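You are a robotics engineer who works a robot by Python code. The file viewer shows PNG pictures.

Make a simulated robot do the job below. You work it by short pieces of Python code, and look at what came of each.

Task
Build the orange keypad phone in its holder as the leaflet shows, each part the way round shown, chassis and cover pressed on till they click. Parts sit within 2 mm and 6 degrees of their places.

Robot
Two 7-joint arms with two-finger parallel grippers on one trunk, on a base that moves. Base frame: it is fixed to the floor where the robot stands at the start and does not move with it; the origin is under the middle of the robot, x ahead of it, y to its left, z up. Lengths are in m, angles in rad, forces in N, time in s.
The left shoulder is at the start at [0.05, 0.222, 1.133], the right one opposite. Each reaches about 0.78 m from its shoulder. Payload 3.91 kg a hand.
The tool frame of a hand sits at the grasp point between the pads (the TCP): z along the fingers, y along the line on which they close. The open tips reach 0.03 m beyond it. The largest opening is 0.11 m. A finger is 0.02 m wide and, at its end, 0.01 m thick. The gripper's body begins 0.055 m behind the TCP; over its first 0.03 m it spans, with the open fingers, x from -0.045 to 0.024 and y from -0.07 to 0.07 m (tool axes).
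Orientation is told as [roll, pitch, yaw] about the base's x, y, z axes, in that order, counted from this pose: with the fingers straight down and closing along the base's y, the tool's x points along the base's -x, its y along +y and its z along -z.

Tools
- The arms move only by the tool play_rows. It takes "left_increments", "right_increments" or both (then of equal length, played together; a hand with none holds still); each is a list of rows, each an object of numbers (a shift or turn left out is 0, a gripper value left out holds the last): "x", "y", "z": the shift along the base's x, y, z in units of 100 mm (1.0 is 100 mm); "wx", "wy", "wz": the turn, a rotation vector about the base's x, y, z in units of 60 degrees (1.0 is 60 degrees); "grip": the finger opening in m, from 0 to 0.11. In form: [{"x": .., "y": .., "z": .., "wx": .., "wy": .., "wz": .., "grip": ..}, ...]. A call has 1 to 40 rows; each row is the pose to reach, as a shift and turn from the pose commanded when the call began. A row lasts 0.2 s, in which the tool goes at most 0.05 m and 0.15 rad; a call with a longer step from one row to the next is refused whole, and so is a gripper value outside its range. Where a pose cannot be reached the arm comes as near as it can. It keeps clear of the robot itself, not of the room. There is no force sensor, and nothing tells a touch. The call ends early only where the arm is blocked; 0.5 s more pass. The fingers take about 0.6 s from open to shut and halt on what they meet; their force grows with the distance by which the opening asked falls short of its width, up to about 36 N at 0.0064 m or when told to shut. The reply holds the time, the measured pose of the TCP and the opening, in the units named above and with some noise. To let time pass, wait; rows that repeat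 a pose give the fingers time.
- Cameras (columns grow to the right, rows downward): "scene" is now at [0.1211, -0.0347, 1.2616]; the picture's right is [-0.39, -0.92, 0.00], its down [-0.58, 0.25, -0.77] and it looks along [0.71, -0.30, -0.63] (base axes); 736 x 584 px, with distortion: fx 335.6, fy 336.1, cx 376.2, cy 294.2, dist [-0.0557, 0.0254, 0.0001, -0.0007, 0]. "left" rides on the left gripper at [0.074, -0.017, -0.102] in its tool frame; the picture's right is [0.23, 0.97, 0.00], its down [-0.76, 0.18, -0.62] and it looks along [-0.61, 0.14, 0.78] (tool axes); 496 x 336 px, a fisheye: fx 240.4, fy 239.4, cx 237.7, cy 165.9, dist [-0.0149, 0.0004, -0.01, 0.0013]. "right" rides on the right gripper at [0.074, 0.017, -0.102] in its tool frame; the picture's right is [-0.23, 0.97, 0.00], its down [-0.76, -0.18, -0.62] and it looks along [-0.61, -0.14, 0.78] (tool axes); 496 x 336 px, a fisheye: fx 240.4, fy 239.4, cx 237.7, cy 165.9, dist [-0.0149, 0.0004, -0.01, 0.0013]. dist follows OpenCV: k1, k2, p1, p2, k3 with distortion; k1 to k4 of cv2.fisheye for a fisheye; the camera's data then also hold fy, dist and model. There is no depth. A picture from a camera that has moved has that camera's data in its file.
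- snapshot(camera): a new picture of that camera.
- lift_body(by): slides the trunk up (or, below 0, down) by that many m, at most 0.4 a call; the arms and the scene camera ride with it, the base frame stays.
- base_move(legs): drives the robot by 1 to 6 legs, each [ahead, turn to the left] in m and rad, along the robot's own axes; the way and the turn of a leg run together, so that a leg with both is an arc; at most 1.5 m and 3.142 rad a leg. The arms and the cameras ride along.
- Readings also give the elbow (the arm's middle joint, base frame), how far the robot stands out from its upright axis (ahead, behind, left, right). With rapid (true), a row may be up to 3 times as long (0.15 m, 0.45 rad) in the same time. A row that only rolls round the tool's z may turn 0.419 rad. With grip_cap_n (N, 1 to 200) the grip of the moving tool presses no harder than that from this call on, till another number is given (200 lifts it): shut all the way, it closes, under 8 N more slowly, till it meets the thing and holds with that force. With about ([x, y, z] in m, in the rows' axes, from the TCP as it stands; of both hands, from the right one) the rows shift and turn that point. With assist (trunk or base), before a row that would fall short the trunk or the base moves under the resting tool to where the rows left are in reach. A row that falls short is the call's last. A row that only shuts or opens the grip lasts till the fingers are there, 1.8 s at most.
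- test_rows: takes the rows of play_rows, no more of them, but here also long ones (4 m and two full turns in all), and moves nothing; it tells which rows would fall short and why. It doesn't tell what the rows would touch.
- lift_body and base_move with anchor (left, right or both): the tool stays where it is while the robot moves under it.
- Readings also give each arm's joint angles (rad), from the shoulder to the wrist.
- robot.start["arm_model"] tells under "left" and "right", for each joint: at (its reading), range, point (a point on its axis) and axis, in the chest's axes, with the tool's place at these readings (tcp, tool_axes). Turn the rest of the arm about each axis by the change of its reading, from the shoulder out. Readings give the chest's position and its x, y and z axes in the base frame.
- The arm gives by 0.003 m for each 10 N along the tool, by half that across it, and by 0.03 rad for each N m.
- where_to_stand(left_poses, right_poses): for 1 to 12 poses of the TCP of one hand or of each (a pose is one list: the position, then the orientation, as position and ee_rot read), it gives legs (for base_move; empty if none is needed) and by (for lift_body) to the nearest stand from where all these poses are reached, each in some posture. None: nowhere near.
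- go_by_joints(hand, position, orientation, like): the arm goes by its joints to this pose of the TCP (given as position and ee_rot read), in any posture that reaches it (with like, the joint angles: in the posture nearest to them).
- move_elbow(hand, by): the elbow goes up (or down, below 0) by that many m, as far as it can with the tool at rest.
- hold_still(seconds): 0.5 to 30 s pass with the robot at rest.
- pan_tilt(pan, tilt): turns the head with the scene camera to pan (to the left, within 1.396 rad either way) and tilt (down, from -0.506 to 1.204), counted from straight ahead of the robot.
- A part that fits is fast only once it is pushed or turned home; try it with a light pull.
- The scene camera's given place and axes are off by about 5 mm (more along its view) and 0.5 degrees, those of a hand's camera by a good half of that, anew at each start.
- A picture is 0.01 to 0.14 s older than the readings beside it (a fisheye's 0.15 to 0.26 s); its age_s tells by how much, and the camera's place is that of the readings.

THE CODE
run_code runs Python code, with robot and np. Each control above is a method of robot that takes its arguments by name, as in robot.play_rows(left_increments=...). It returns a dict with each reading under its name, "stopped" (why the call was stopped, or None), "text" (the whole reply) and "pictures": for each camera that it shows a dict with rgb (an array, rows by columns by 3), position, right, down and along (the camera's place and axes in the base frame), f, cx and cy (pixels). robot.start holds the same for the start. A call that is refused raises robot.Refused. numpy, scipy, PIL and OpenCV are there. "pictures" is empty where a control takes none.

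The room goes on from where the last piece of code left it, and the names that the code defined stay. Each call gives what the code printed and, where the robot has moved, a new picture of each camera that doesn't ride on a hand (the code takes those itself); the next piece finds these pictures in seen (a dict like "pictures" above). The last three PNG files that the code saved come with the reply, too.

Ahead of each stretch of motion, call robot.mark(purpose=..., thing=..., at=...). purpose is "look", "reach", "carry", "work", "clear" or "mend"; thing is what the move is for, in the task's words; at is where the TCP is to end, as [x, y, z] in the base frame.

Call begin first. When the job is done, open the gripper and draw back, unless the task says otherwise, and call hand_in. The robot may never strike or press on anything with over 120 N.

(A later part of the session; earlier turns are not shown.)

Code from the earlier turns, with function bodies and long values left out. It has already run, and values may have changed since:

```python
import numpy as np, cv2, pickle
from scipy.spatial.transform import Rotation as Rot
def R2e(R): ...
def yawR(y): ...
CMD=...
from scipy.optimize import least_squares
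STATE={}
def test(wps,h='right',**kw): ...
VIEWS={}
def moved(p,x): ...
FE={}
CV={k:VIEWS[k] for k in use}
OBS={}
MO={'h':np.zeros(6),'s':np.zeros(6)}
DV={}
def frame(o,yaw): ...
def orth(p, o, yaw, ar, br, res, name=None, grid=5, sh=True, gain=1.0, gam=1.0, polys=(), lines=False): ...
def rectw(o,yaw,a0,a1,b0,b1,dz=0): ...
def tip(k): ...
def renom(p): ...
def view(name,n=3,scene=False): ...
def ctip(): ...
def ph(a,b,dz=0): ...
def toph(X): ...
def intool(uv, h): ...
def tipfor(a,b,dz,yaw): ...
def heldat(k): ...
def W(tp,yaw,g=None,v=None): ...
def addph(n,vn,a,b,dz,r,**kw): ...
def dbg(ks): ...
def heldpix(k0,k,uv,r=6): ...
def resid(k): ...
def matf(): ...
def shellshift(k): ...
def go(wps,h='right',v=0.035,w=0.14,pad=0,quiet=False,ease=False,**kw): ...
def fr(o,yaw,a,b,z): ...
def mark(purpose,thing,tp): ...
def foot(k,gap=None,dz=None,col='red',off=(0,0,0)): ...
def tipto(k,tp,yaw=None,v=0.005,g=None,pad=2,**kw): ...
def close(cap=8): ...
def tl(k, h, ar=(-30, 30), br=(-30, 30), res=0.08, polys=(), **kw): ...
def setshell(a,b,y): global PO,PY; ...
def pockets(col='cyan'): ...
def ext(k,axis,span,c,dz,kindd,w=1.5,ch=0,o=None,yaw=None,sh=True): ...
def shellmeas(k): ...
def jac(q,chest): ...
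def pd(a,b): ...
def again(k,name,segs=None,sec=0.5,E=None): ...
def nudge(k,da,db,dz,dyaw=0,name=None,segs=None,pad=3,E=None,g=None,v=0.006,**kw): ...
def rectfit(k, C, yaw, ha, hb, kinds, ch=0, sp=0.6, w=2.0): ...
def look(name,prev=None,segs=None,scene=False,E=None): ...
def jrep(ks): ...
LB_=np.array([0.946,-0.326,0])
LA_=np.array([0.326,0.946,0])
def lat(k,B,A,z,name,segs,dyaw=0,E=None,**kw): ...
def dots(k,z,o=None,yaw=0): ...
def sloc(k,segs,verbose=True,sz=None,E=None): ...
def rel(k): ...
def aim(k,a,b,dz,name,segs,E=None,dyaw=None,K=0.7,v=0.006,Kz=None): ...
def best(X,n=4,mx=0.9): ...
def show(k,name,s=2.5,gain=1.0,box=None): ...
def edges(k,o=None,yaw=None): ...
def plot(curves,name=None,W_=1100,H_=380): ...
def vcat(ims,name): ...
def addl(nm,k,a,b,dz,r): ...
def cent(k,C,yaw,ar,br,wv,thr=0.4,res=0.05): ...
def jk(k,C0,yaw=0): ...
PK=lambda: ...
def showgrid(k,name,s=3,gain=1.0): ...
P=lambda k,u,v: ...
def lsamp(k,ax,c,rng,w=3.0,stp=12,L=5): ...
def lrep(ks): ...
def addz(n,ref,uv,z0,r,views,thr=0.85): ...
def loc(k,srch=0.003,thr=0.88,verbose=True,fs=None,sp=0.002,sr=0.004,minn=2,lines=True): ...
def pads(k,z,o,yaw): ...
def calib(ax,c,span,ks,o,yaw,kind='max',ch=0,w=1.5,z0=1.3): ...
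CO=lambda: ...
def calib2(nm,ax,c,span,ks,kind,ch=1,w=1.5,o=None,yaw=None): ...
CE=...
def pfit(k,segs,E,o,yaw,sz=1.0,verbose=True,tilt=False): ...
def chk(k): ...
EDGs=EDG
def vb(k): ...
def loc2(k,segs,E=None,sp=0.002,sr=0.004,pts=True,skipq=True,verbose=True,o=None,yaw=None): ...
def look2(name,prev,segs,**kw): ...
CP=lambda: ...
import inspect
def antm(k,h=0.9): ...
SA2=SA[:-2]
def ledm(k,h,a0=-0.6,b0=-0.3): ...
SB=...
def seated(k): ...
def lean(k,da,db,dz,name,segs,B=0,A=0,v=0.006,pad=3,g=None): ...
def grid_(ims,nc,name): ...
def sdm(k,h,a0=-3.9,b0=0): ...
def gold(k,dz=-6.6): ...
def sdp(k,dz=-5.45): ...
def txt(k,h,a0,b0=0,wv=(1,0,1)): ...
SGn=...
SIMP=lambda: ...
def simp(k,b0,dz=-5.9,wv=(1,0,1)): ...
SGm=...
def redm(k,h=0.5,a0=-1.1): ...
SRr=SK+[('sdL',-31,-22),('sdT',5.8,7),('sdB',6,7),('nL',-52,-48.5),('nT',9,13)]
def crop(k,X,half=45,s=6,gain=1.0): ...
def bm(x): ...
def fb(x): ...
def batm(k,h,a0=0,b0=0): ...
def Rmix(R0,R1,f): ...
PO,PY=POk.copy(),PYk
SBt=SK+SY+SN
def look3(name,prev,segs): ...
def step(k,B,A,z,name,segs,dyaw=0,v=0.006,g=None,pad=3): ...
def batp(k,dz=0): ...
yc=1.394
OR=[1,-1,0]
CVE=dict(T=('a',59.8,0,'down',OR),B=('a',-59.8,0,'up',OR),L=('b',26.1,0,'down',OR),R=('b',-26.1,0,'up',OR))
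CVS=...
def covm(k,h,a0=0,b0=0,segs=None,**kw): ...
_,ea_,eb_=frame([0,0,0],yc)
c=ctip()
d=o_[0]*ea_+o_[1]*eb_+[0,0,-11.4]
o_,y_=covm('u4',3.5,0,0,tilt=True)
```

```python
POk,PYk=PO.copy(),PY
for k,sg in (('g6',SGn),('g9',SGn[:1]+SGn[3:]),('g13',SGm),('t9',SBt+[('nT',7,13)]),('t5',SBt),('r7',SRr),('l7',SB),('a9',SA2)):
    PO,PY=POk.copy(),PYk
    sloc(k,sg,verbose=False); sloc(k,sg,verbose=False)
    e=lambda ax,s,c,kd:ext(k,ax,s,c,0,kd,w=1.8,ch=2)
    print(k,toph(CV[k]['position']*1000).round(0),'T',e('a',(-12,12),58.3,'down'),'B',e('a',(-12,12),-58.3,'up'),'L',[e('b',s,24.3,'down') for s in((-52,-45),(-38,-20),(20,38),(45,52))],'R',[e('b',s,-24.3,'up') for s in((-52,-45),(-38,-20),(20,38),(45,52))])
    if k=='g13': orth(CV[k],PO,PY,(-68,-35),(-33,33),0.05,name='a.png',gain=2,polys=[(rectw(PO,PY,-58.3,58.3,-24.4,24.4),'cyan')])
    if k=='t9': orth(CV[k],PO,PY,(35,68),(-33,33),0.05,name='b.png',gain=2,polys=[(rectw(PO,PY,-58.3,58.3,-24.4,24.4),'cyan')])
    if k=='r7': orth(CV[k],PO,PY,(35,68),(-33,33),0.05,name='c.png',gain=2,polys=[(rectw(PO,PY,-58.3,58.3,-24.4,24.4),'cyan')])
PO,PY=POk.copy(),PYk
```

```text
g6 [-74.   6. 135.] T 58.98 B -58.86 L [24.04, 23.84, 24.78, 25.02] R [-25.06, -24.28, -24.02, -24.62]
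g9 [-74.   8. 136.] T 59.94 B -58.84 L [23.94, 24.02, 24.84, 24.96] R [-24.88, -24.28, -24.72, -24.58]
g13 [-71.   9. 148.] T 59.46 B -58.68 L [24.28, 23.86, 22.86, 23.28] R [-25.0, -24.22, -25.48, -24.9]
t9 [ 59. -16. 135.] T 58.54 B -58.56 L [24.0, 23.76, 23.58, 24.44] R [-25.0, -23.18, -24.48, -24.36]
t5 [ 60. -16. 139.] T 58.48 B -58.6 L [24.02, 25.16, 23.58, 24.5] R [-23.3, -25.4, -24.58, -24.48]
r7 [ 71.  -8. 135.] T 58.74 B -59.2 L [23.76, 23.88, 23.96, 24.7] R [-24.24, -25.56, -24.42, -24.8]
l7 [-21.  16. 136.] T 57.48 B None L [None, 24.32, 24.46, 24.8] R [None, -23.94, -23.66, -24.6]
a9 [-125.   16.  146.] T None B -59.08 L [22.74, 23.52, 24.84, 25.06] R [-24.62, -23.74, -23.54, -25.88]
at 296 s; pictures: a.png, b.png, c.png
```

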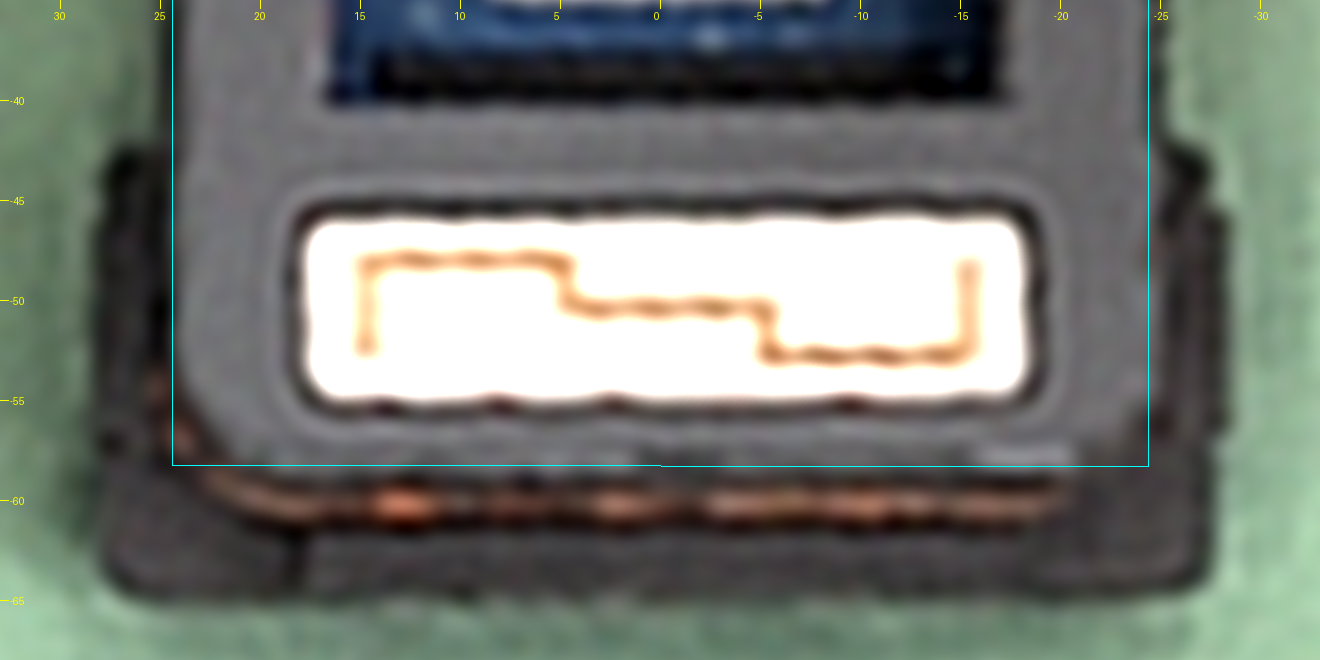

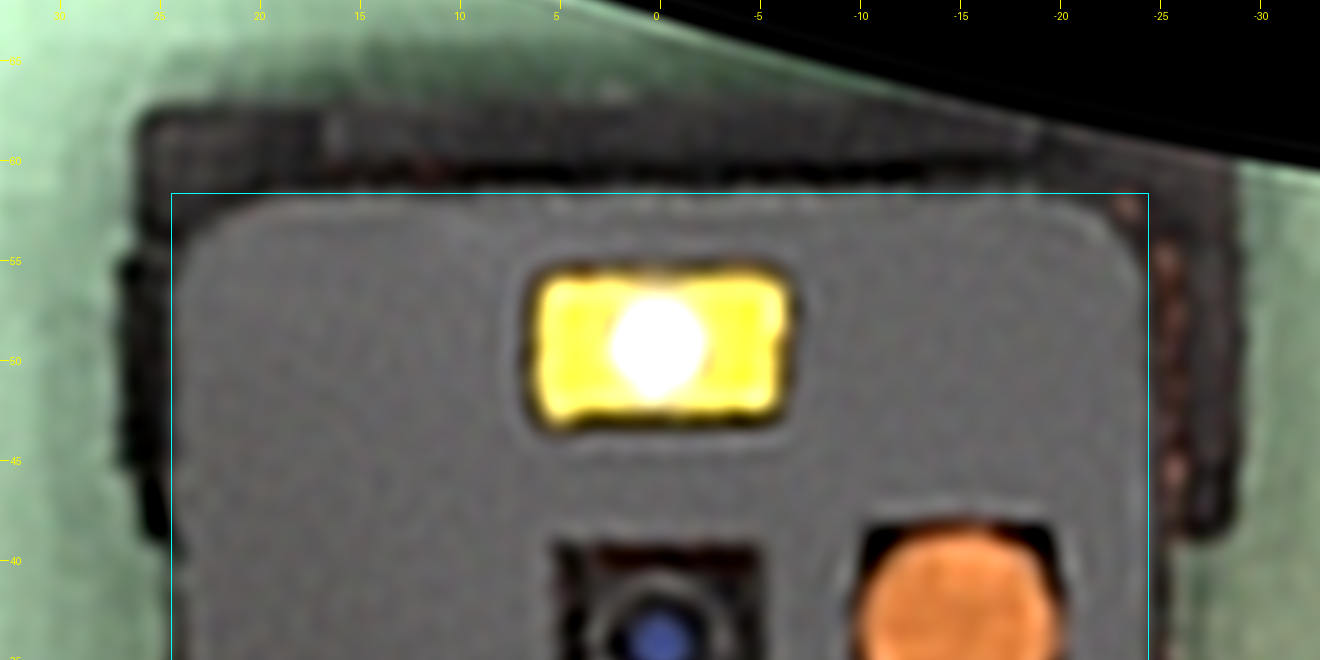

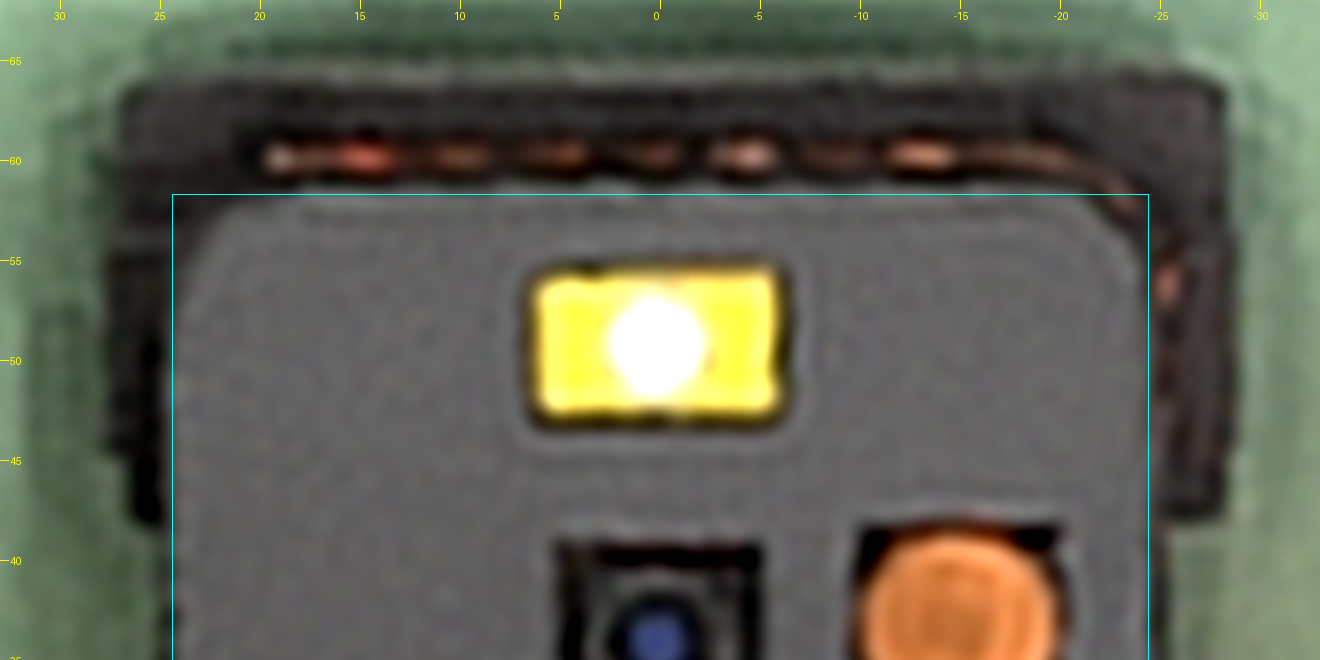

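```python
HELD=np.array([-0.03,-0.03,1.65])
_,ea,eb=frame(PO,PY); RC_=Rot.from_rotvec(-0.037*ea).as_matrix()@yawR(PY+0.002)
c=ctip(); y0=R2e(CMD['right'][1])[2]; off=np.array([-0.7,0.5,0.3])
t1_=ph(24,-0.1,10.5)-off
wps=[W(c+[-8,8,22],y0-0.12),W(c*0.45+t1_*0.55+[0,0,20],0.5),W(t1_+[14,-8,7],Rmix(yawR(0.5),RC_,0.93)),W(t1_,RC_,v=0.012)]
print(test(wps)); go(wps,v=0.03,pad=3)
look('u5',None)
SCb=[('nL',-52.5,-48.5),('nR',-52,-48.5),('nT',7,13),('nM',-3,3),('nB',-13,-7)]
sloc('u5',SCb,sz=0.1); print(heldat('u5'))
covm('u5',3.5,0,0,tilt=True)
showgrid('u5','a.png',2.5)
orth(CV['u5'],PO,PY,(-68,-25),(-35,35),0.06,name='b.png',gain=1.5,polys=[(rectw(PO,PY,-58.5,58.3,-24.6,24.0),'cyan')])
```

```text
every row is in reach
t 299.9 stop None err [ 1.5 -0.4 -0.4] rerr [0.002 0.003 0.   ] gap 0.0515 q [ 1.52  1.13 -1.37  2.09  1.62 -1.75  1.38] chest z 1.0075 tilt [0.0, 0.0]
u5 8 F med 0.2 tip [ 658.18 -262.13  828.08] tip-cmd [0.33 0.46 0.78] rot [ 4.1 -2.1 -0. ] read-cmd [ 1.5 -0.4 -0.4] bad []
shell shift [ 0.18  0.05 -0.24] -0.0058 res nL:0.05 nR:-0.05 nT:0.01 nM:-0.02 nB:0.01
(array([25.32, -0.27,  9.32]), np.float64(10.97), array([-0.0326, -0.0013, -0.0012]))
u5_t o [ 0.1  -0.01  3.55] yaw 0.0012 dz/da -0.0018 dz/db 0.0481 n 12 rms 0.05 bad []
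at 300 s; pictures: scene, a.png, b.png
```

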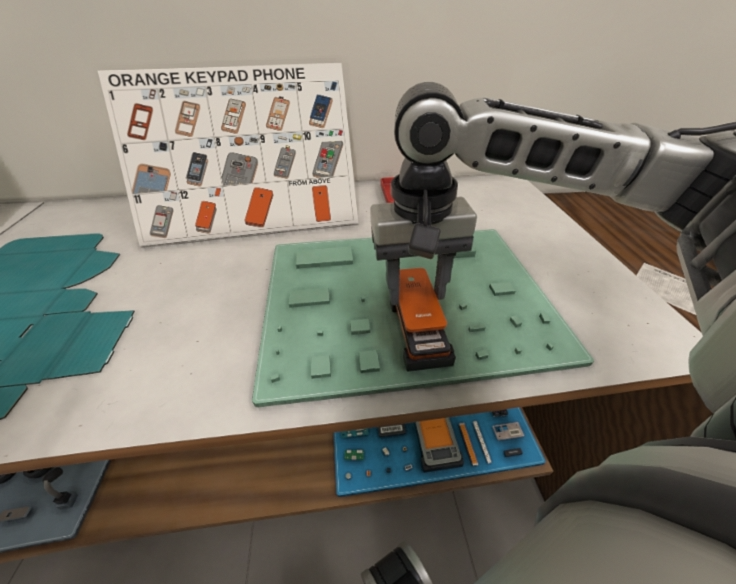

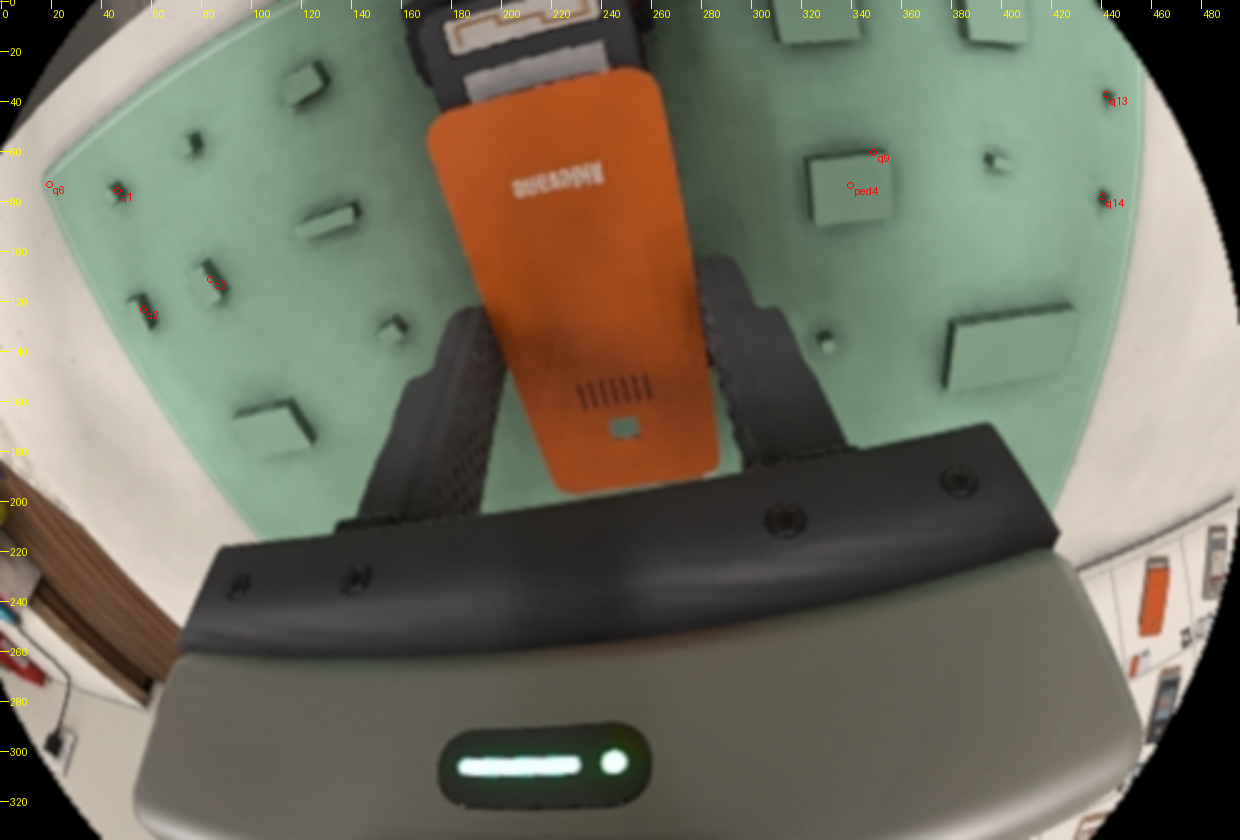

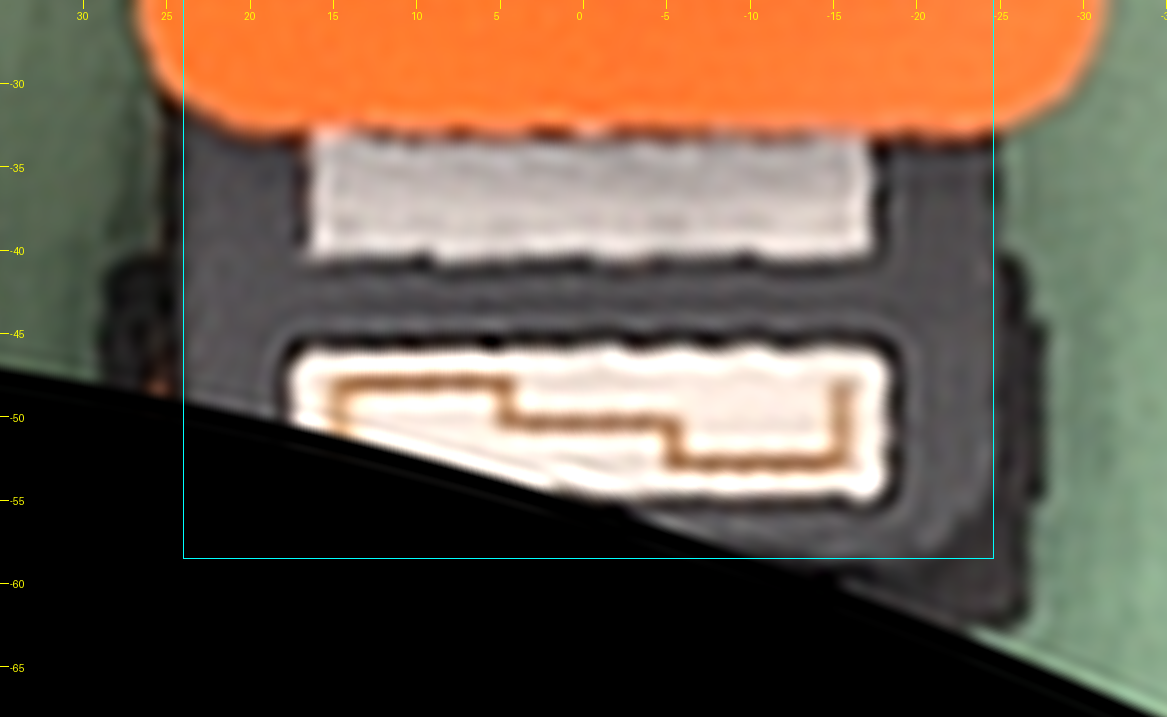

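```python
setshell(0.32,-0.05,-0.008); PO[2]-=0.00025
_,ea,eb=frame(PO,PY); RC_=Rot.from_rotvec(-0.043*ea).as_matrix()@yawR(PY+0.003)
t2_=ph(-0.1,-0.12,3.7)-np.array([-0.4,0.5,0.6]); c=ctip()
go([W(t2_+6*ea+[0,0,3.5],RC_,v=0.012),W(t2_+[0,0,1.5],RC_,v=0.007),W(t2_,RC_,v=0.004)],pad=3)
look('u6','u5'); print(heldat('u6'))
covm('u6',3.5,0,0,tilt=True)
showgrid('u6','a.png',2.5)
orth(CV['u6'],PO+[0,0,-0.005],PY,(-70,-35),(-35,35),0.06,name='b.png',gain=2,polys=[(rectw(PO,PY,-60.4,60.2,-26.4,26.1,dz=-5),'cyan')])
```

```text
t 301.4 stop None err [ 0.3  0.9 -0.4] rerr [ 0.001  0.005 -0.   ] gap 0.0515 q [ 1.5   1.14 -1.37  2.18  1.62 -1.74  1.46] chest z 1.0075 tilt [0.0, 0.0]
u6 12 F med 0.22 tip [ 633.33 -257.07  821.  ] tip-cmd [-0.38  1.22  0.8 ] rot [ 0.1 -0.8 -1.9] read-cmd [ 0.3  0.9 -0.4] bad []
(array([-0.17,  0.49,  2.25]), np.float64(3.9), array([-0.0427, -0.0007,  0.0011]))
u6_t o [0.19 0.14 3.51] yaw 0.002 dz/da -0.0017 dz/db 0.0366 n 12 rms 0.01 bad []
at 301 s; pictures: scene, a.png, b.png
```

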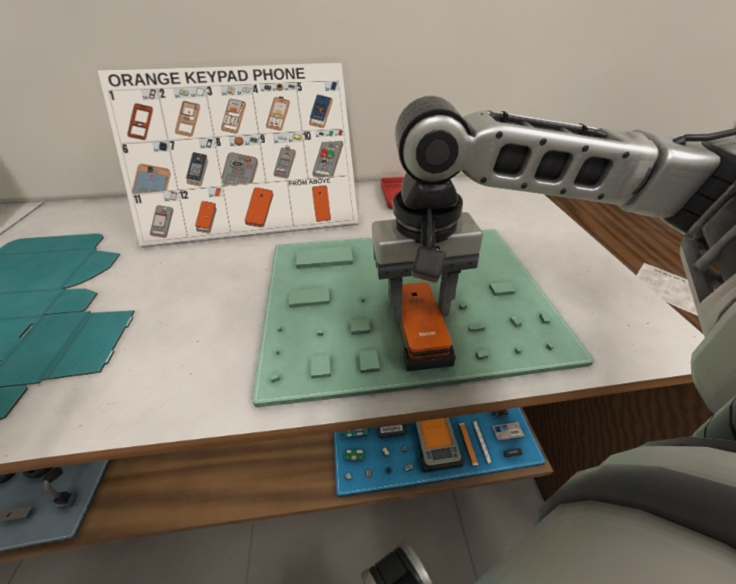

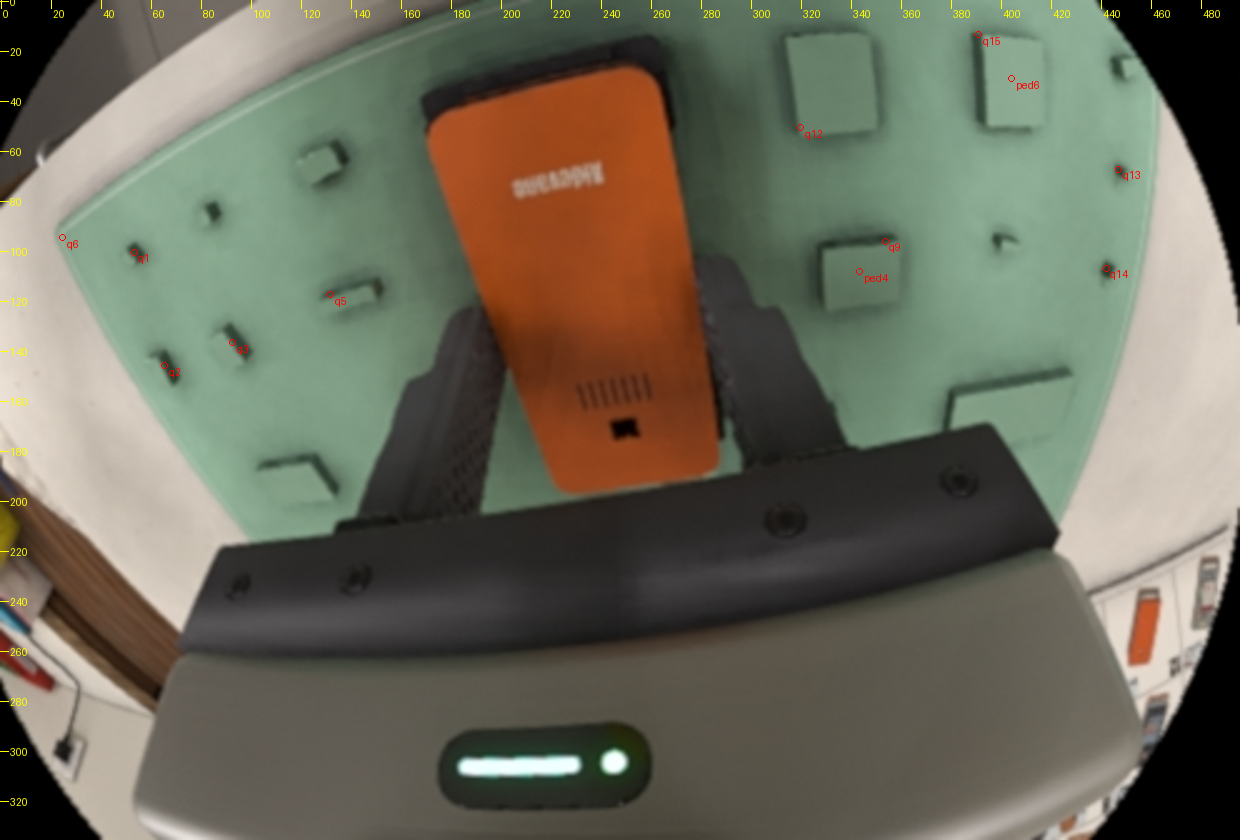

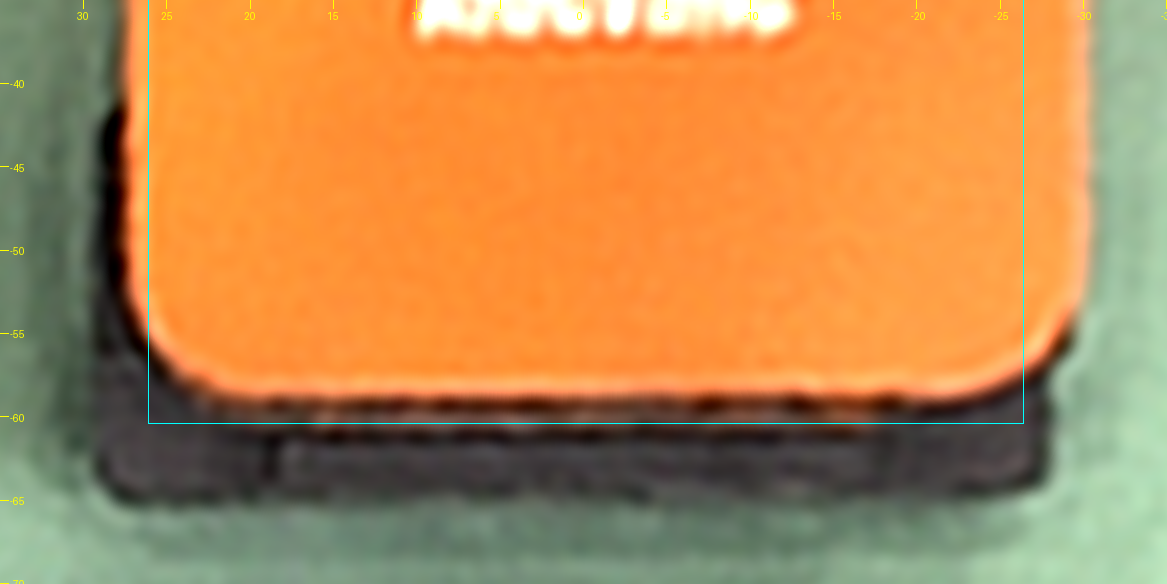

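```python
HELD=np.array([-0.1,0.22,1.6]); print(heldat('u6'))
def cstep(k,B,A,z,name,dyaw=0,v=0.006,g=None,pad=3,**kw):
    Rn=Rot.from_rotvec([0,0,dyaw]).as_matrix()@CMD['right'][1]
    go([W(ctip()+B*LB_+A*LA_+[0,0,z],Rn,g)],v=v,pad=pad,**kw); look(name,k); print('HELD at',*heldat(name),'tilt',STATE['chest axes'][2][:2]); covm(name,3.5,0,0,tilt=True)
cstep('u6',0.1,-0.95,-1.6,'u7')
```

```text
(array([-0.1 ,  0.74,  2.29]), np.float64(3.9), array([-0.0427, -0.0007,  0.0011]))
t 302.3 stop None err [-1.7  1.4 -0.2] rerr [ 0.     0.003 -0.   ] gap 0.0515 q [ 1.5   1.15 -1.37  2.19  1.62 -1.74  1.46] chest z 1.0075 tilt [0.0, 0.0]
u7 15 F med 0.31 tip [ 632.03 -258.51  819.45] tip-cmd [-1.45  0.71  0.85] rot [ 1.6 -0.4 -1.4] read-cmd [-1.7  1.4 -0.2] bad ['q17']
HELD at [-1.12 -0.9   0.75] 2.35 [-0.0414  0.      0.0016] tilt [0.0, 0.0]
u7_t o [-0.03  0.15  3.72] yaw 0.0013 dz/da -0.0011 dz/db 0.0411 n 12 rms 0.04 bad []
at 302 s; pictures: scene
```

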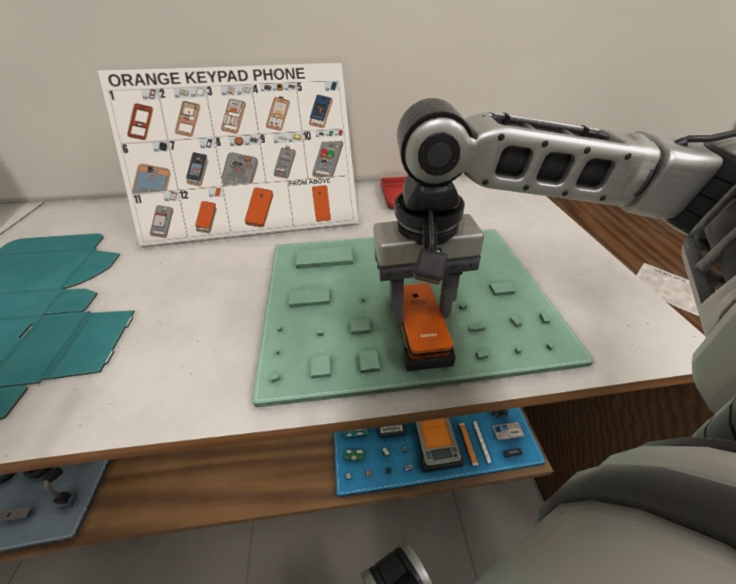

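```python
POk,PYk=PO.copy(),PY
def hold_(k,dz=-8):
    e=lambda ax,s,c,kd:ext(k,ax,s,c,dz,kd,w=1.8,ch=1)
    r=[e('a',(19.5,26),-64.8,'down'),e('a',(-16,16),-64.6,'down'),e('a',(-26,-20),-64.4,'down'),e('b',(-63,-58),29.0,'up'),e('b',(-63,-59),-28.3,'down'),ext(k,'a',(-15,15),-60.0,-5.8,'max',w=1.5,ch=[1,-1,0])]
    print(k,toph(CV[k]['position']*1000).round(0),r,'mid',None if None in r[3:5] else round((r[3]+r[4])/2,2))
for k,sg in (('g6',SGn),('g7',SGn),('g9',SGn[:1]+SGn[3:]),('g10',SGm),('g11',SGm),('g12',SGm),('g13',SGm)):
    PO,PY=POk.copy(),PYk
    sloc(k,sg,verbose=False); sloc(k,sg,verbose=False); hold_(k)
PO,PY=POk.copy(),PYk
hold_('u6'); hold_('u7')
```

```text
g6 [-74.   6. 135.] [-65.7, -65.6, -65.28, 30.54, -29.78, -60.0] mid 0.38
g7 [-73.   7. 135.] [-65.58, -65.42, -64.92, 29.22, -29.72, -59.98] mid -0.25
g9 [-74.   8. 136.] [-65.64, -65.6, -65.28, 29.34, -29.68, -60.0] mid -0.17
g10 [-77.  14. 129.] [-66.08, -66.12, -65.76, 29.46, -29.48, -60.02] mid -0.01
g11 [-75.  12. 129.] [-65.7, -65.76, -65.4, 29.3, -29.56, -59.98] mid -0.13
g12 [-74.  11. 128.] [-65.58, -65.56, -65.2, 29.28, -29.52, -59.98] mid -0.12
g13 [-71.   9. 148.] [-65.06, -64.84, -64.86, 30.52, -29.78, -59.88] mid 0.37
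u6 [-73.  22. 137.] [-65.34, -65.14, -64.86, 29.56, -29.2, None] mid 0.18
u7 [-74.  20. 136.] [-65.5, -64.6, -65.04, 29.4, -29.36, None] mid 0.02
at 302 s; pictures: none, as the robot has not moved
```

```python
cstep('u7',0.8,0.7,-1.0,'u8',v=0.02); hold_('u8')
```

```text
t 303.5 stop None err [0.9 2.  0.1] rerr [ 0.     0.003 -0.   ] gap 0.0515 q [ 1.49  1.14 -1.37  2.18  1.62 -1.74  1.45] chest z 1.0075 tilt [0.0, 0.0]
u8 13 F med 0.34 tip [ 634.25 -258.32  818.48] tip-cmd [-0.22  0.5   0.88] rot [ 2.4 -1.  -1.8] read-cmd [0.9 2.  0.1] bad ['ped6', 'q17']
HELD at [ 1.02 -0.32 -0.23] 1.38 [-0.0404 -0.0005  0.0012] tilt [0.0, 0.0]
u8_t o [0.01 0.13 3.63] yaw 0.0024 dz/da 0.0006 dz/db 0.0364 n 12 rms 0.02 bad []
u8 [-72.  21. 135.] [-65.2, -64.96, -64.72, 29.28, -29.52, None] mid -0.12
at 304 s; pictures: scene
```

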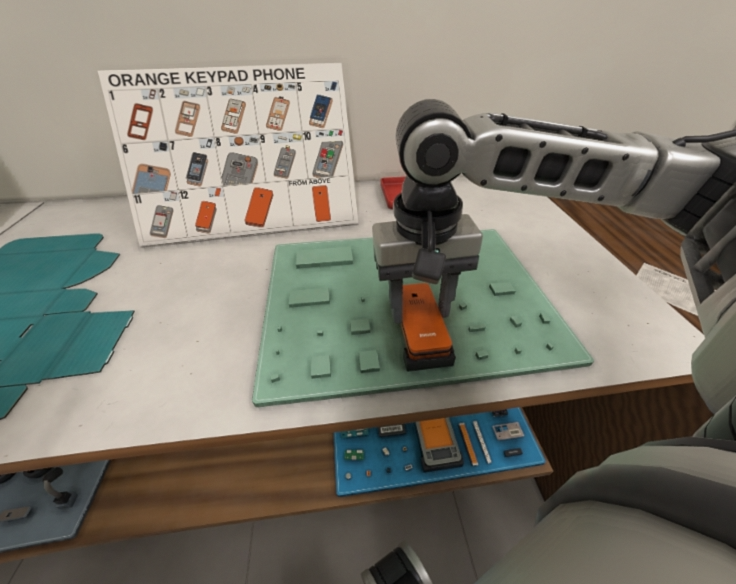

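```python
cstep('u8',-0.85,0.0,-1.0,'u9',v=0.02); hold_('u9')
```

```text
t 304.4 stop None err [-0.5  1.3 -0.6] rerr [ 0.     0.003 -0.   ] gap 0.0515 q [ 1.49  1.15 -1.37  2.18  1.61 -1.74  1.46] chest z 1.0075 tilt [0.0, 0.0]
u9 13 F med 0.27 tip [ 632.93 -257.78  817.34] tip-cmd [-0.74  0.76  0.74] rot [ 1.5 -0.9 -1.5] read-cmd [-0.5  1.3 -0.6] bad []
HELD at [-0.37 -0.02 -1.37] 0.24 [-0.0414 -0.0005  0.0015] tilt [0.0, 0.0]
u9_t o [0.   0.17 3.67] yaw 0.0021 dz/da 0.0007 dz/db 0.0326 n 12 rms 0.02 bad []
u9 [-73.  21. 134.] [-65.3, -65.34, -64.82, 29.26, -29.42, None] mid -0.08
at 304 s; pictures: scene
```

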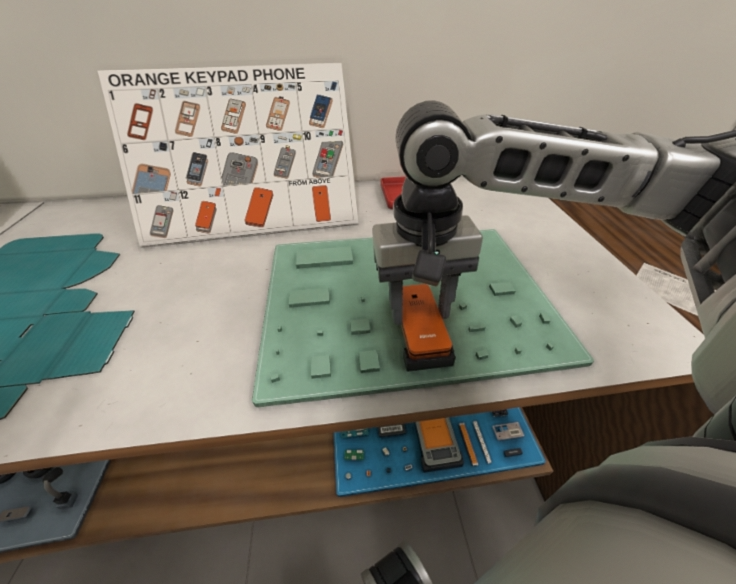

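```python
cstep('u9',0,0,-2.1,'u10',v=0.003); hold_('u10')
def covw(k,dz=2.0,segs=None):
    o,y=pfit(k,segs or CVS,CVE,ph(0,0,dz),PY,tilt=True); print('   cover in phone frame',toph(o).round(2),'yaw',round(y-PY,4))
covw('u9',3.7); covw('u10',2.0)
```

```text
t 305.3 stop None err [ 0.8  2.2 -1.2] rerr [-0.002  0.002 -0.001] gap 0.0515 q [ 1.48  1.15 -1.38  2.19  1.61 -1.73  1.46] chest z 1.0075 tilt [-0.0001, -0.0001]
u10 13 F med 0.26 tip [ 632.98 -257.84  815.55] tip-cmd [-0.69  0.7   1.05] rot [ 1.3 -2.2 -1.4] read-cmd [ 0.8  2.2 -1.2] bad []
HELD at [-0.31 -0.08 -3.15] -1.55 [-0.0413 -0.0018  0.0016] tilt [-0.0001, -0.0001]
u10_t o [0.   0.16 3.73] yaw 0.0013 dz/da -0.0014 dz/db 0.0303 n 12 rms 0.03 bad []
u10 [-73.  21. 132.] [-65.24, -65.46, -64.86, 29.46, -29.34, None] mid 0.06
u9 o [ 632.97 -257.46  821.04] yaw -0.1731 dz/da 0.0002 dz/db -0.0064 n 12 rms 0.03 bad []
   cover in phone frame [-0.48  0.14  3.94] yaw 0.0034
u10 o [ 632.99 -257.52  819.39] yaw -0.1735 dz/da -0.0013 dz/db -0.0091 n 12 rms 0.04 bad []
   cover in phone frame [-0.45  0.09  2.29] yaw 0.003
at 305 s; pictures: scene
```

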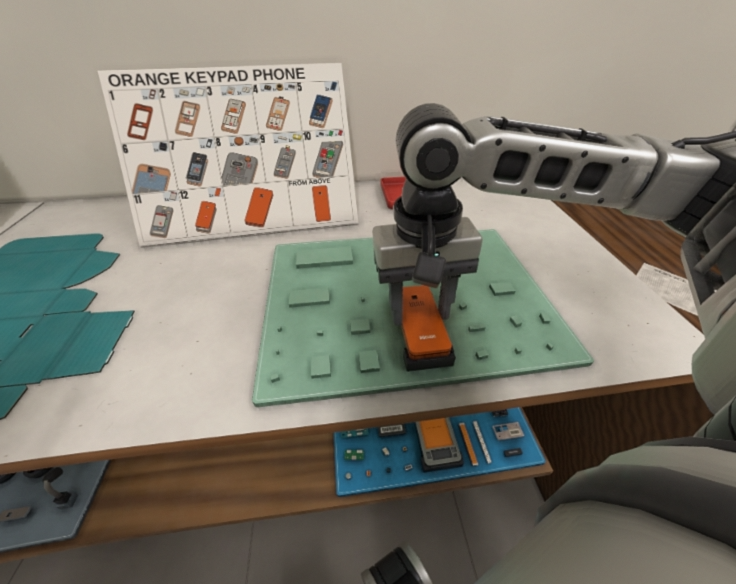

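```python
c=ctip(); Rm=CMD['right'][1]; R0=yawR(PY+0.003)
mark('clear','cover',c+[0,0,7])
go([W(c,Rm,0.058)],pad=1,quiet=True)
mark('reach','cover',c+[0,0,7])
go([W(c+[0,0,7],R0,v=0.004),W(c+[0,0,7],R0,0.026)],pad=2,grip_cap_n=30)
look('u11','u10'); print(toph(tip('u11')*1000).round(2))
CV2=[('B',-16,0),('B',0,16),('T',-9,0),('T',0,8),('L',-50,-35),('L',-35,-18),('R',-50,-35),('R',-35,-18)]
covw('u11',2.3,CV2); hold_('u11')
orth(CV['u11'],PO+[0,0,0.0023],PY,(-70,66),(-40,40),0.12,name='b.png',gain=1.3,polys=[(rectw(PO,PY,-60.2,59.4,-26.1,26.1,dz=2.3),'cyan')])
```

```text
t 308.3 stop None err [-1.1  2.6 -1.8] rerr [-0.003  0.001  0.   ] gap 0.0264 q [ 1.49  1.18 -1.35  2.2   1.63 -1.7   1.44] chest z 1.0075 tilt [0.0, 0.0]
u11 13 F med 0.29 tip [ 632.35 -257.78  821.46] tip-cmd [-1.32  0.77 -0.04] rot [ 0.4 -1.3 -1.9] read-cmd [-1.1  2.6 -1.8] bad []
[-1.04 -0.27  4.36]
u11 o [ 633.15 -258.01  818.74] yaw -0.1772 dz/da 0.0021 dz/db 0.0132 n 8 rms 0.03 bad []
   cover in phone frame [-0.22 -0.36  1.64] yaw -0.0007
u11 [-74.  16. 138.] [-65.4, -65.34, -65.12, 29.34, -29.54, None] mid -0.1
at 308 s; pictures: scene, b.png
```

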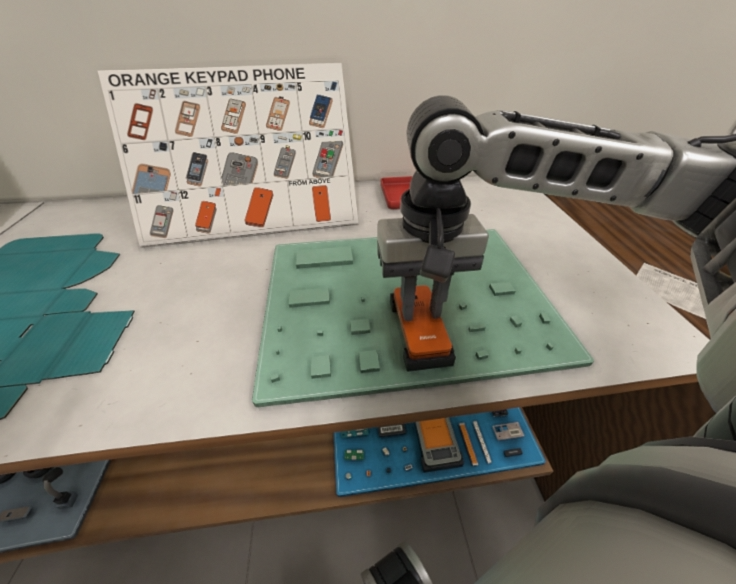

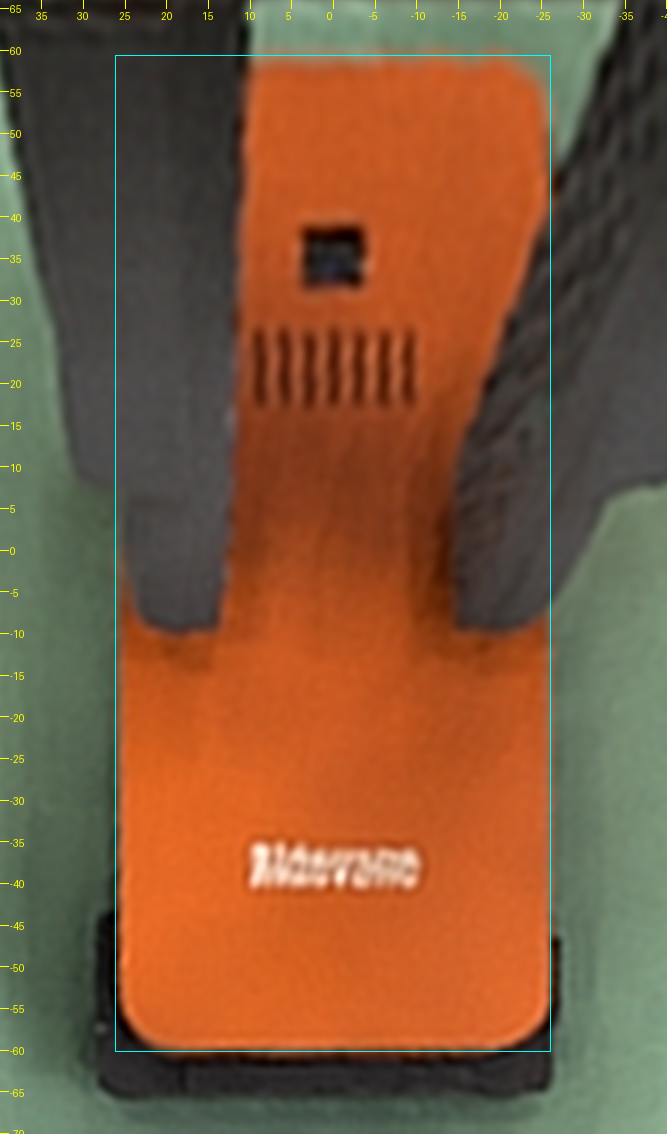

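```python
c_up=ctip().copy(); tz=toph(tip('u11')*1000)[2]
mark('work','cover',ph(0,0,1.0))
go([W(c_up+[0.5,0,-2.5],R0,v=0.003),W(c_up+[0.5,0,-tz-11.0],R0,v=0.0025)],pad=3)
look('u12','u11'); print(toph(tip('u12')*1000).round(2),STATE['chest axes'][2])
covw('u12',1.0,CV2); hold_('u12')
covm('u12',-0.4,0,0,segs=CV2)
```

```text
t 310.4 stop None err [ 0.   2.6 10.4] rerr [0.002 0.003 0.   ] gap 0.026 q [ 1.48  1.18 -1.36  2.2   1.62 -1.69  1.43] chest z 1.0072 tilt [-0.0021, 0.0007]
u12 2 F med 0.61 tip [ 632.31 -258.1   806.27] tip-cmd [-1.86  0.44  0.12] rot [ 0.   1.8 -2.5] read-cmd [ 0.   2.6 10.4] bad []
[ -1.03  -0.6  -10.83] [-0.0021, 0.0007, 1.0]
u12 o [ 632.55 -256.13  817.24] yaw -0.1694 dz/da 0.0191 dz/db 0.0011 n 8 rms 0.07 bad ['L:-0.78']
   cover in phone frame [-1.13  1.39  0.14] yaw 0.0071
u12 [-73.  15. 123.] [-65.92, -66.14, -65.74, 28.94, -27.2, -58.66] mid 0.87
u12_t o [ 0.83 -1.19  0.54] yaw -0.0021  n 8 rms 0.04 bad []
at 310 s; pictures: scene
```

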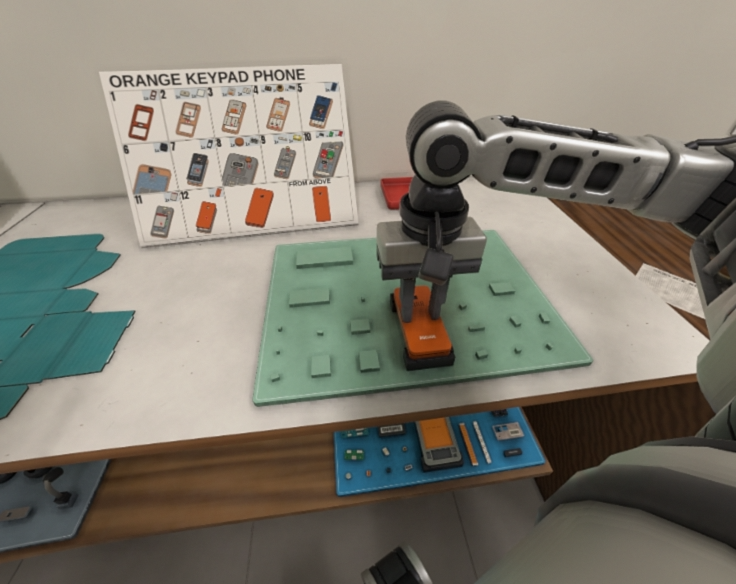

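```python
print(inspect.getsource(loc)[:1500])
mark('work','cover',c_up)
go([W(c_up+[0.5,0,-3.5],R0,v=0.005),W(c_up+[0.3,0,0],R0,v=0.004)],pad=3)
look('u13','u11'); print(toph(tip('u13')*1000).round(2),STATE['chest axes'][2])
covw('u13',1.0,CV2); hold_('u13')
def covf(k,dz=1.6):
    g=cent(k,ph(0,0,dz),PY,(15,29),(-10.5,10),[-1,0,0],0.45)[:2]; l=cent(k,ph(0,0,dz),PY,(-42,-34),(-12,12),[0,0,1],0.4)[:2]; hh=cent(k,ph(0,0,dz),PY,(29.5,42),(-6,6),[-1,0,0],0.45)[:2]
    e=lambda ax,s,c,kd:ext(k,ax,s,c,dz,kd,w=2.0,ch=OR)
    print(k,'grille',np.round(g,2),'hole',np.round(hh,2),'logo',np.round(l,2),'T',e('a',(-9,8),59.3,'down'),'B',e('a',(-16,16),-60,'up'))
for k in ('u10','u11','u13'): covf(k)
```

```text
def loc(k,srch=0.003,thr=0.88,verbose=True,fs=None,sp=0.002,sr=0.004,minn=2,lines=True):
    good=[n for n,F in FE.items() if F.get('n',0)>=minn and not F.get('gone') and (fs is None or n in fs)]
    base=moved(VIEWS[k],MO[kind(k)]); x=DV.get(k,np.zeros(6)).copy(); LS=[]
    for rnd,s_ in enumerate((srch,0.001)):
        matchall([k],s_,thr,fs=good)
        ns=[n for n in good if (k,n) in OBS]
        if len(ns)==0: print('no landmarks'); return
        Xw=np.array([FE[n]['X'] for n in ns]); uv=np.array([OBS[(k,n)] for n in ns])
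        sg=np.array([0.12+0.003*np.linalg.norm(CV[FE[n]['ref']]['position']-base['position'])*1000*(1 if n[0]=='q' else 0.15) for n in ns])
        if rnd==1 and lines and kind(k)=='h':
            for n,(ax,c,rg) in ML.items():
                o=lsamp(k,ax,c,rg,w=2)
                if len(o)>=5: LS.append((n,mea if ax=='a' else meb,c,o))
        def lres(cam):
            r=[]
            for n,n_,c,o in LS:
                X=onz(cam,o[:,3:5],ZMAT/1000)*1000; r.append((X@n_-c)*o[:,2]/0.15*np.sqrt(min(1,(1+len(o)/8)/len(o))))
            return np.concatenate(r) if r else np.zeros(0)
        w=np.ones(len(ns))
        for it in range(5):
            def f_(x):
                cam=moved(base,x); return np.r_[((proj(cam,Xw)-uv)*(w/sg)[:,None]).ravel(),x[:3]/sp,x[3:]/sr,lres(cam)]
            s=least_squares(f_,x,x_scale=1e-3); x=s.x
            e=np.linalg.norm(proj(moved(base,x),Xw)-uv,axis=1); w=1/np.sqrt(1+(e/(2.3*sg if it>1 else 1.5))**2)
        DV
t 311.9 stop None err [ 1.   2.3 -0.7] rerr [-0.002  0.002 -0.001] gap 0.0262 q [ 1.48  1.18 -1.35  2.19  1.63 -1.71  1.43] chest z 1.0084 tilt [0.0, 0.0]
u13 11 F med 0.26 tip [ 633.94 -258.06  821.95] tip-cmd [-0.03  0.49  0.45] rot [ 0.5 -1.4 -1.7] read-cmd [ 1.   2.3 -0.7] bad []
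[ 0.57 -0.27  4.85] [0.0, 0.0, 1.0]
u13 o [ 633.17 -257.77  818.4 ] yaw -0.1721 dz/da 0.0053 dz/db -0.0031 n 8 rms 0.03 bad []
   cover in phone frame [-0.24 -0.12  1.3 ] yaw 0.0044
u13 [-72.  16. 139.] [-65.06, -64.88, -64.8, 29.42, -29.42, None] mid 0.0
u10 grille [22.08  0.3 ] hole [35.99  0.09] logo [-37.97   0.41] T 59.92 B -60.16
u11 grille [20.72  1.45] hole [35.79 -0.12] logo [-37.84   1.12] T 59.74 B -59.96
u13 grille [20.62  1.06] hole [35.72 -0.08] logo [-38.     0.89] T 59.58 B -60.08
at 312 s; pictures: scene
```

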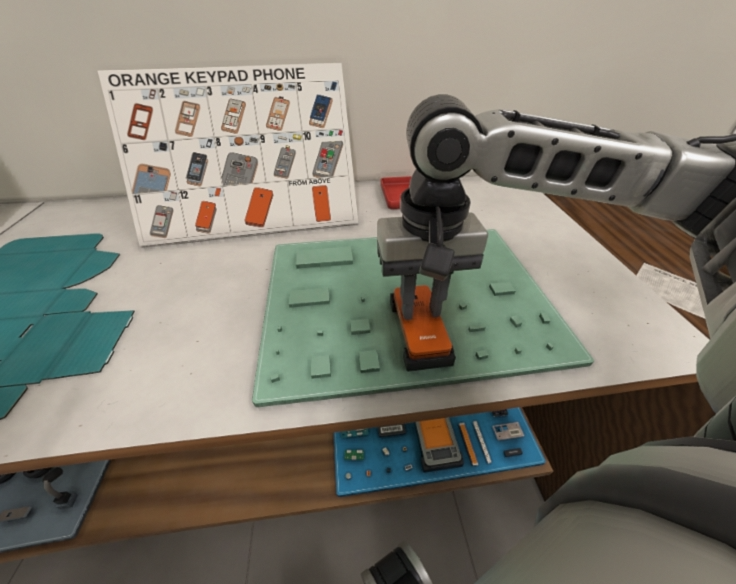

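```python
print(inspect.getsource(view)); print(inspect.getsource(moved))
base=moved(VIEWS['u12'],MO['h']); print(base['position']*1000, moved(VIEWS['u11'],MO['h'])['position']*1000, CV['u11']['position']*1000, DV['u11'])
```

```text
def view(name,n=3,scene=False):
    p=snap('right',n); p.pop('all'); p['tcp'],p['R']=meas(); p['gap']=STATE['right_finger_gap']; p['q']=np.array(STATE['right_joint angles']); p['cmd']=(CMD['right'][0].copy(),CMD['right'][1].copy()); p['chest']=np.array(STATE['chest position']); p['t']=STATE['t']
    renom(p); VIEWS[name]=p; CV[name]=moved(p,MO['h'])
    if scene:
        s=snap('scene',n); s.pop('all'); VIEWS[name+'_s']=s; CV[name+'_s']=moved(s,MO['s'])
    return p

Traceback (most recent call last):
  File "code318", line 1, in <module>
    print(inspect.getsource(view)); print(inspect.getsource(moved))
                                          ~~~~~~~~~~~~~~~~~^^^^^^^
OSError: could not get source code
at 312 s; pictures: none, as the robot has not moved
```

```python
b0=moved(VIEWS['u12'],MO['h'])
print((moved(b0,np.array([0,0,0.01,0,0,0]))['position']-b0['position'])*1000, DV['u11'])
# start from the pose that the readings give
for key in [k_ for k_ in OBS if k_[0]=='u12']: del OBS[key]
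def f0(x): 
    c=moved(b0,x); return np.r_[(c['position']-(CV['u11']['position']+[0.0005,0,-0.004]))*1000,(c['along']-CV['u11']['along'])*300,(c['right']-CV['u11']['right'])*300]
x0=least_squares(f0,np.zeros(6),x_scale=1e-3).x; print(x0)
DV['u12']=x0; CV['u12']=moved(b0,x0); loc('u12',sp=0.05,sr=0.02)
print(toph(tip('u12')*1000).round(2)); covw('u12',1.0,CV2); hold_('u12'); covf('u12')
for k in ('u11','u13'):
    loc(k,sp=0.05,sr=0.02); print(toph(tip(k)*1000).round(2)); covw(k,1.0,CV2); covf(k)
```

```text
[ 5.78140946 -2.39767362 -7.79913238] [-0.0001072  -0.00140404 -0.00096829 -0.00117394 -0.00084437  0.0025589 ]
[-0.00004721  0.00570297 -0.00982459 -0.00117394 -0.00084437  0.0025589 ]
u12 13 F med 0.26 tip [ 632.68 -256.66  817.96] tip-cmd [-1.49  1.88 11.81] rot [ 3.3 -3.8 -0.7] read-cmd [ 0.   2.6 10.4] bad []
[-0.91  0.88  0.86]
u12 o [ 633.31 -257.96  818.36] yaw -0.1754 dz/da 0.0051 dz/db 0.0032 n 8 rms 0.04 bad []
   cover in phone frame [-0.06 -0.29  1.26] yaw 0.0011
u12 [-74.  16. 135.] [-65.42, -65.48, -65.24, 29.3, -29.44, None] mid -0.07
u12 grille [20.33  1.19] hole [35.71  0.02] logo [-37.99   0.71] T 59.7 B -59.92
u11 13 F med 0.28 tip [ 632.29 -257.76  821.5 ] tip-cmd [-1.38  0.78 -0.  ] rot [-0.2 -3.5 -1.9] read-cmd [-1.1  2.6 -1.8] bad []
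[-1.11 -0.27  4.4 ]
u11 o [ 633.18 -257.96  818.58] yaw -0.1761 dz/da 0.0064 dz/db 0.0071 n 8 rms 0.04 bad []
   cover in phone frame [-0.19 -0.31  1.48] yaw 0.0004
u11 grille [20.73  1.44] hole [35.82 -0.13] logo [-37.92   1.13] T 59.86 B -60.04
u13 11 F med 0.24 tip [ 633.88 -258.04  821.99] tip-cmd [-0.09  0.5   0.49] rot [ 0.1 -3.1 -1.8] read-cmd [ 1.   2.3 -0.7] bad []
[ 0.52 -0.27  4.89]
u13 o [ 633.11 -257.82  818.35] yaw -0.174 dz/da 0.0085 dz/db -0.0084 n 8 rms 0.04 bad []
   cover in phone frame [-0.29 -0.18  1.25] yaw 0.0025
u13 grille [20.62  1.05] hole [35.76 -0.09] logo [-38.05   0.9 ] T 59.68 B -60.14
at 312 s; pictures: none, as the robot has not moved
```

```python
t0=toph(tip('u13')*1000); c=ctip(); _,ea,eb=frame(PO,PY)
d=(-0.2-t0[0])*ea+(-0.2-t0[1])*eb+[0,0,-1.4-t0[2]]
mark('reach','cover',c+d)
go([W(c,R0,0.059)],pad=0,quiet=True)
go([W(c+d,R0,v=0.004)],pad=2)
look('u14','u13'); print(toph(tip('u14')*1000).round(2)); covw('u14',1.2)
```

```text
t 313.4 stop None err [-0.3  0.4 -0.6] rerr [-0.002  0.002 -0.001] gap 0.0591 q [ 1.47  1.18 -1.35  2.2   1.61 -1.7   1.44] chest z 1.0084 tilt [0.0, 0.0]
u14 13 F med 0.26 tip [ 631.88 -258.35  816.4 ] tip-cmd [-1.39 -0.    1.19] rot [ 0.9 -1.5 -2.1] read-cmd [-0.3  0.4 -0.6] bad []
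[-1.4  -0.92 -0.7 ]
u14 o [ 633.29 -257.88  818.57] yaw -0.1733 dz/da 0.0007 dz/db -0.0017 n 12 rms 0.07 bad []
   cover in phone frame [-0.1  -0.21  1.47] yaw 0.0032
at 313 s; pictures: scene
```

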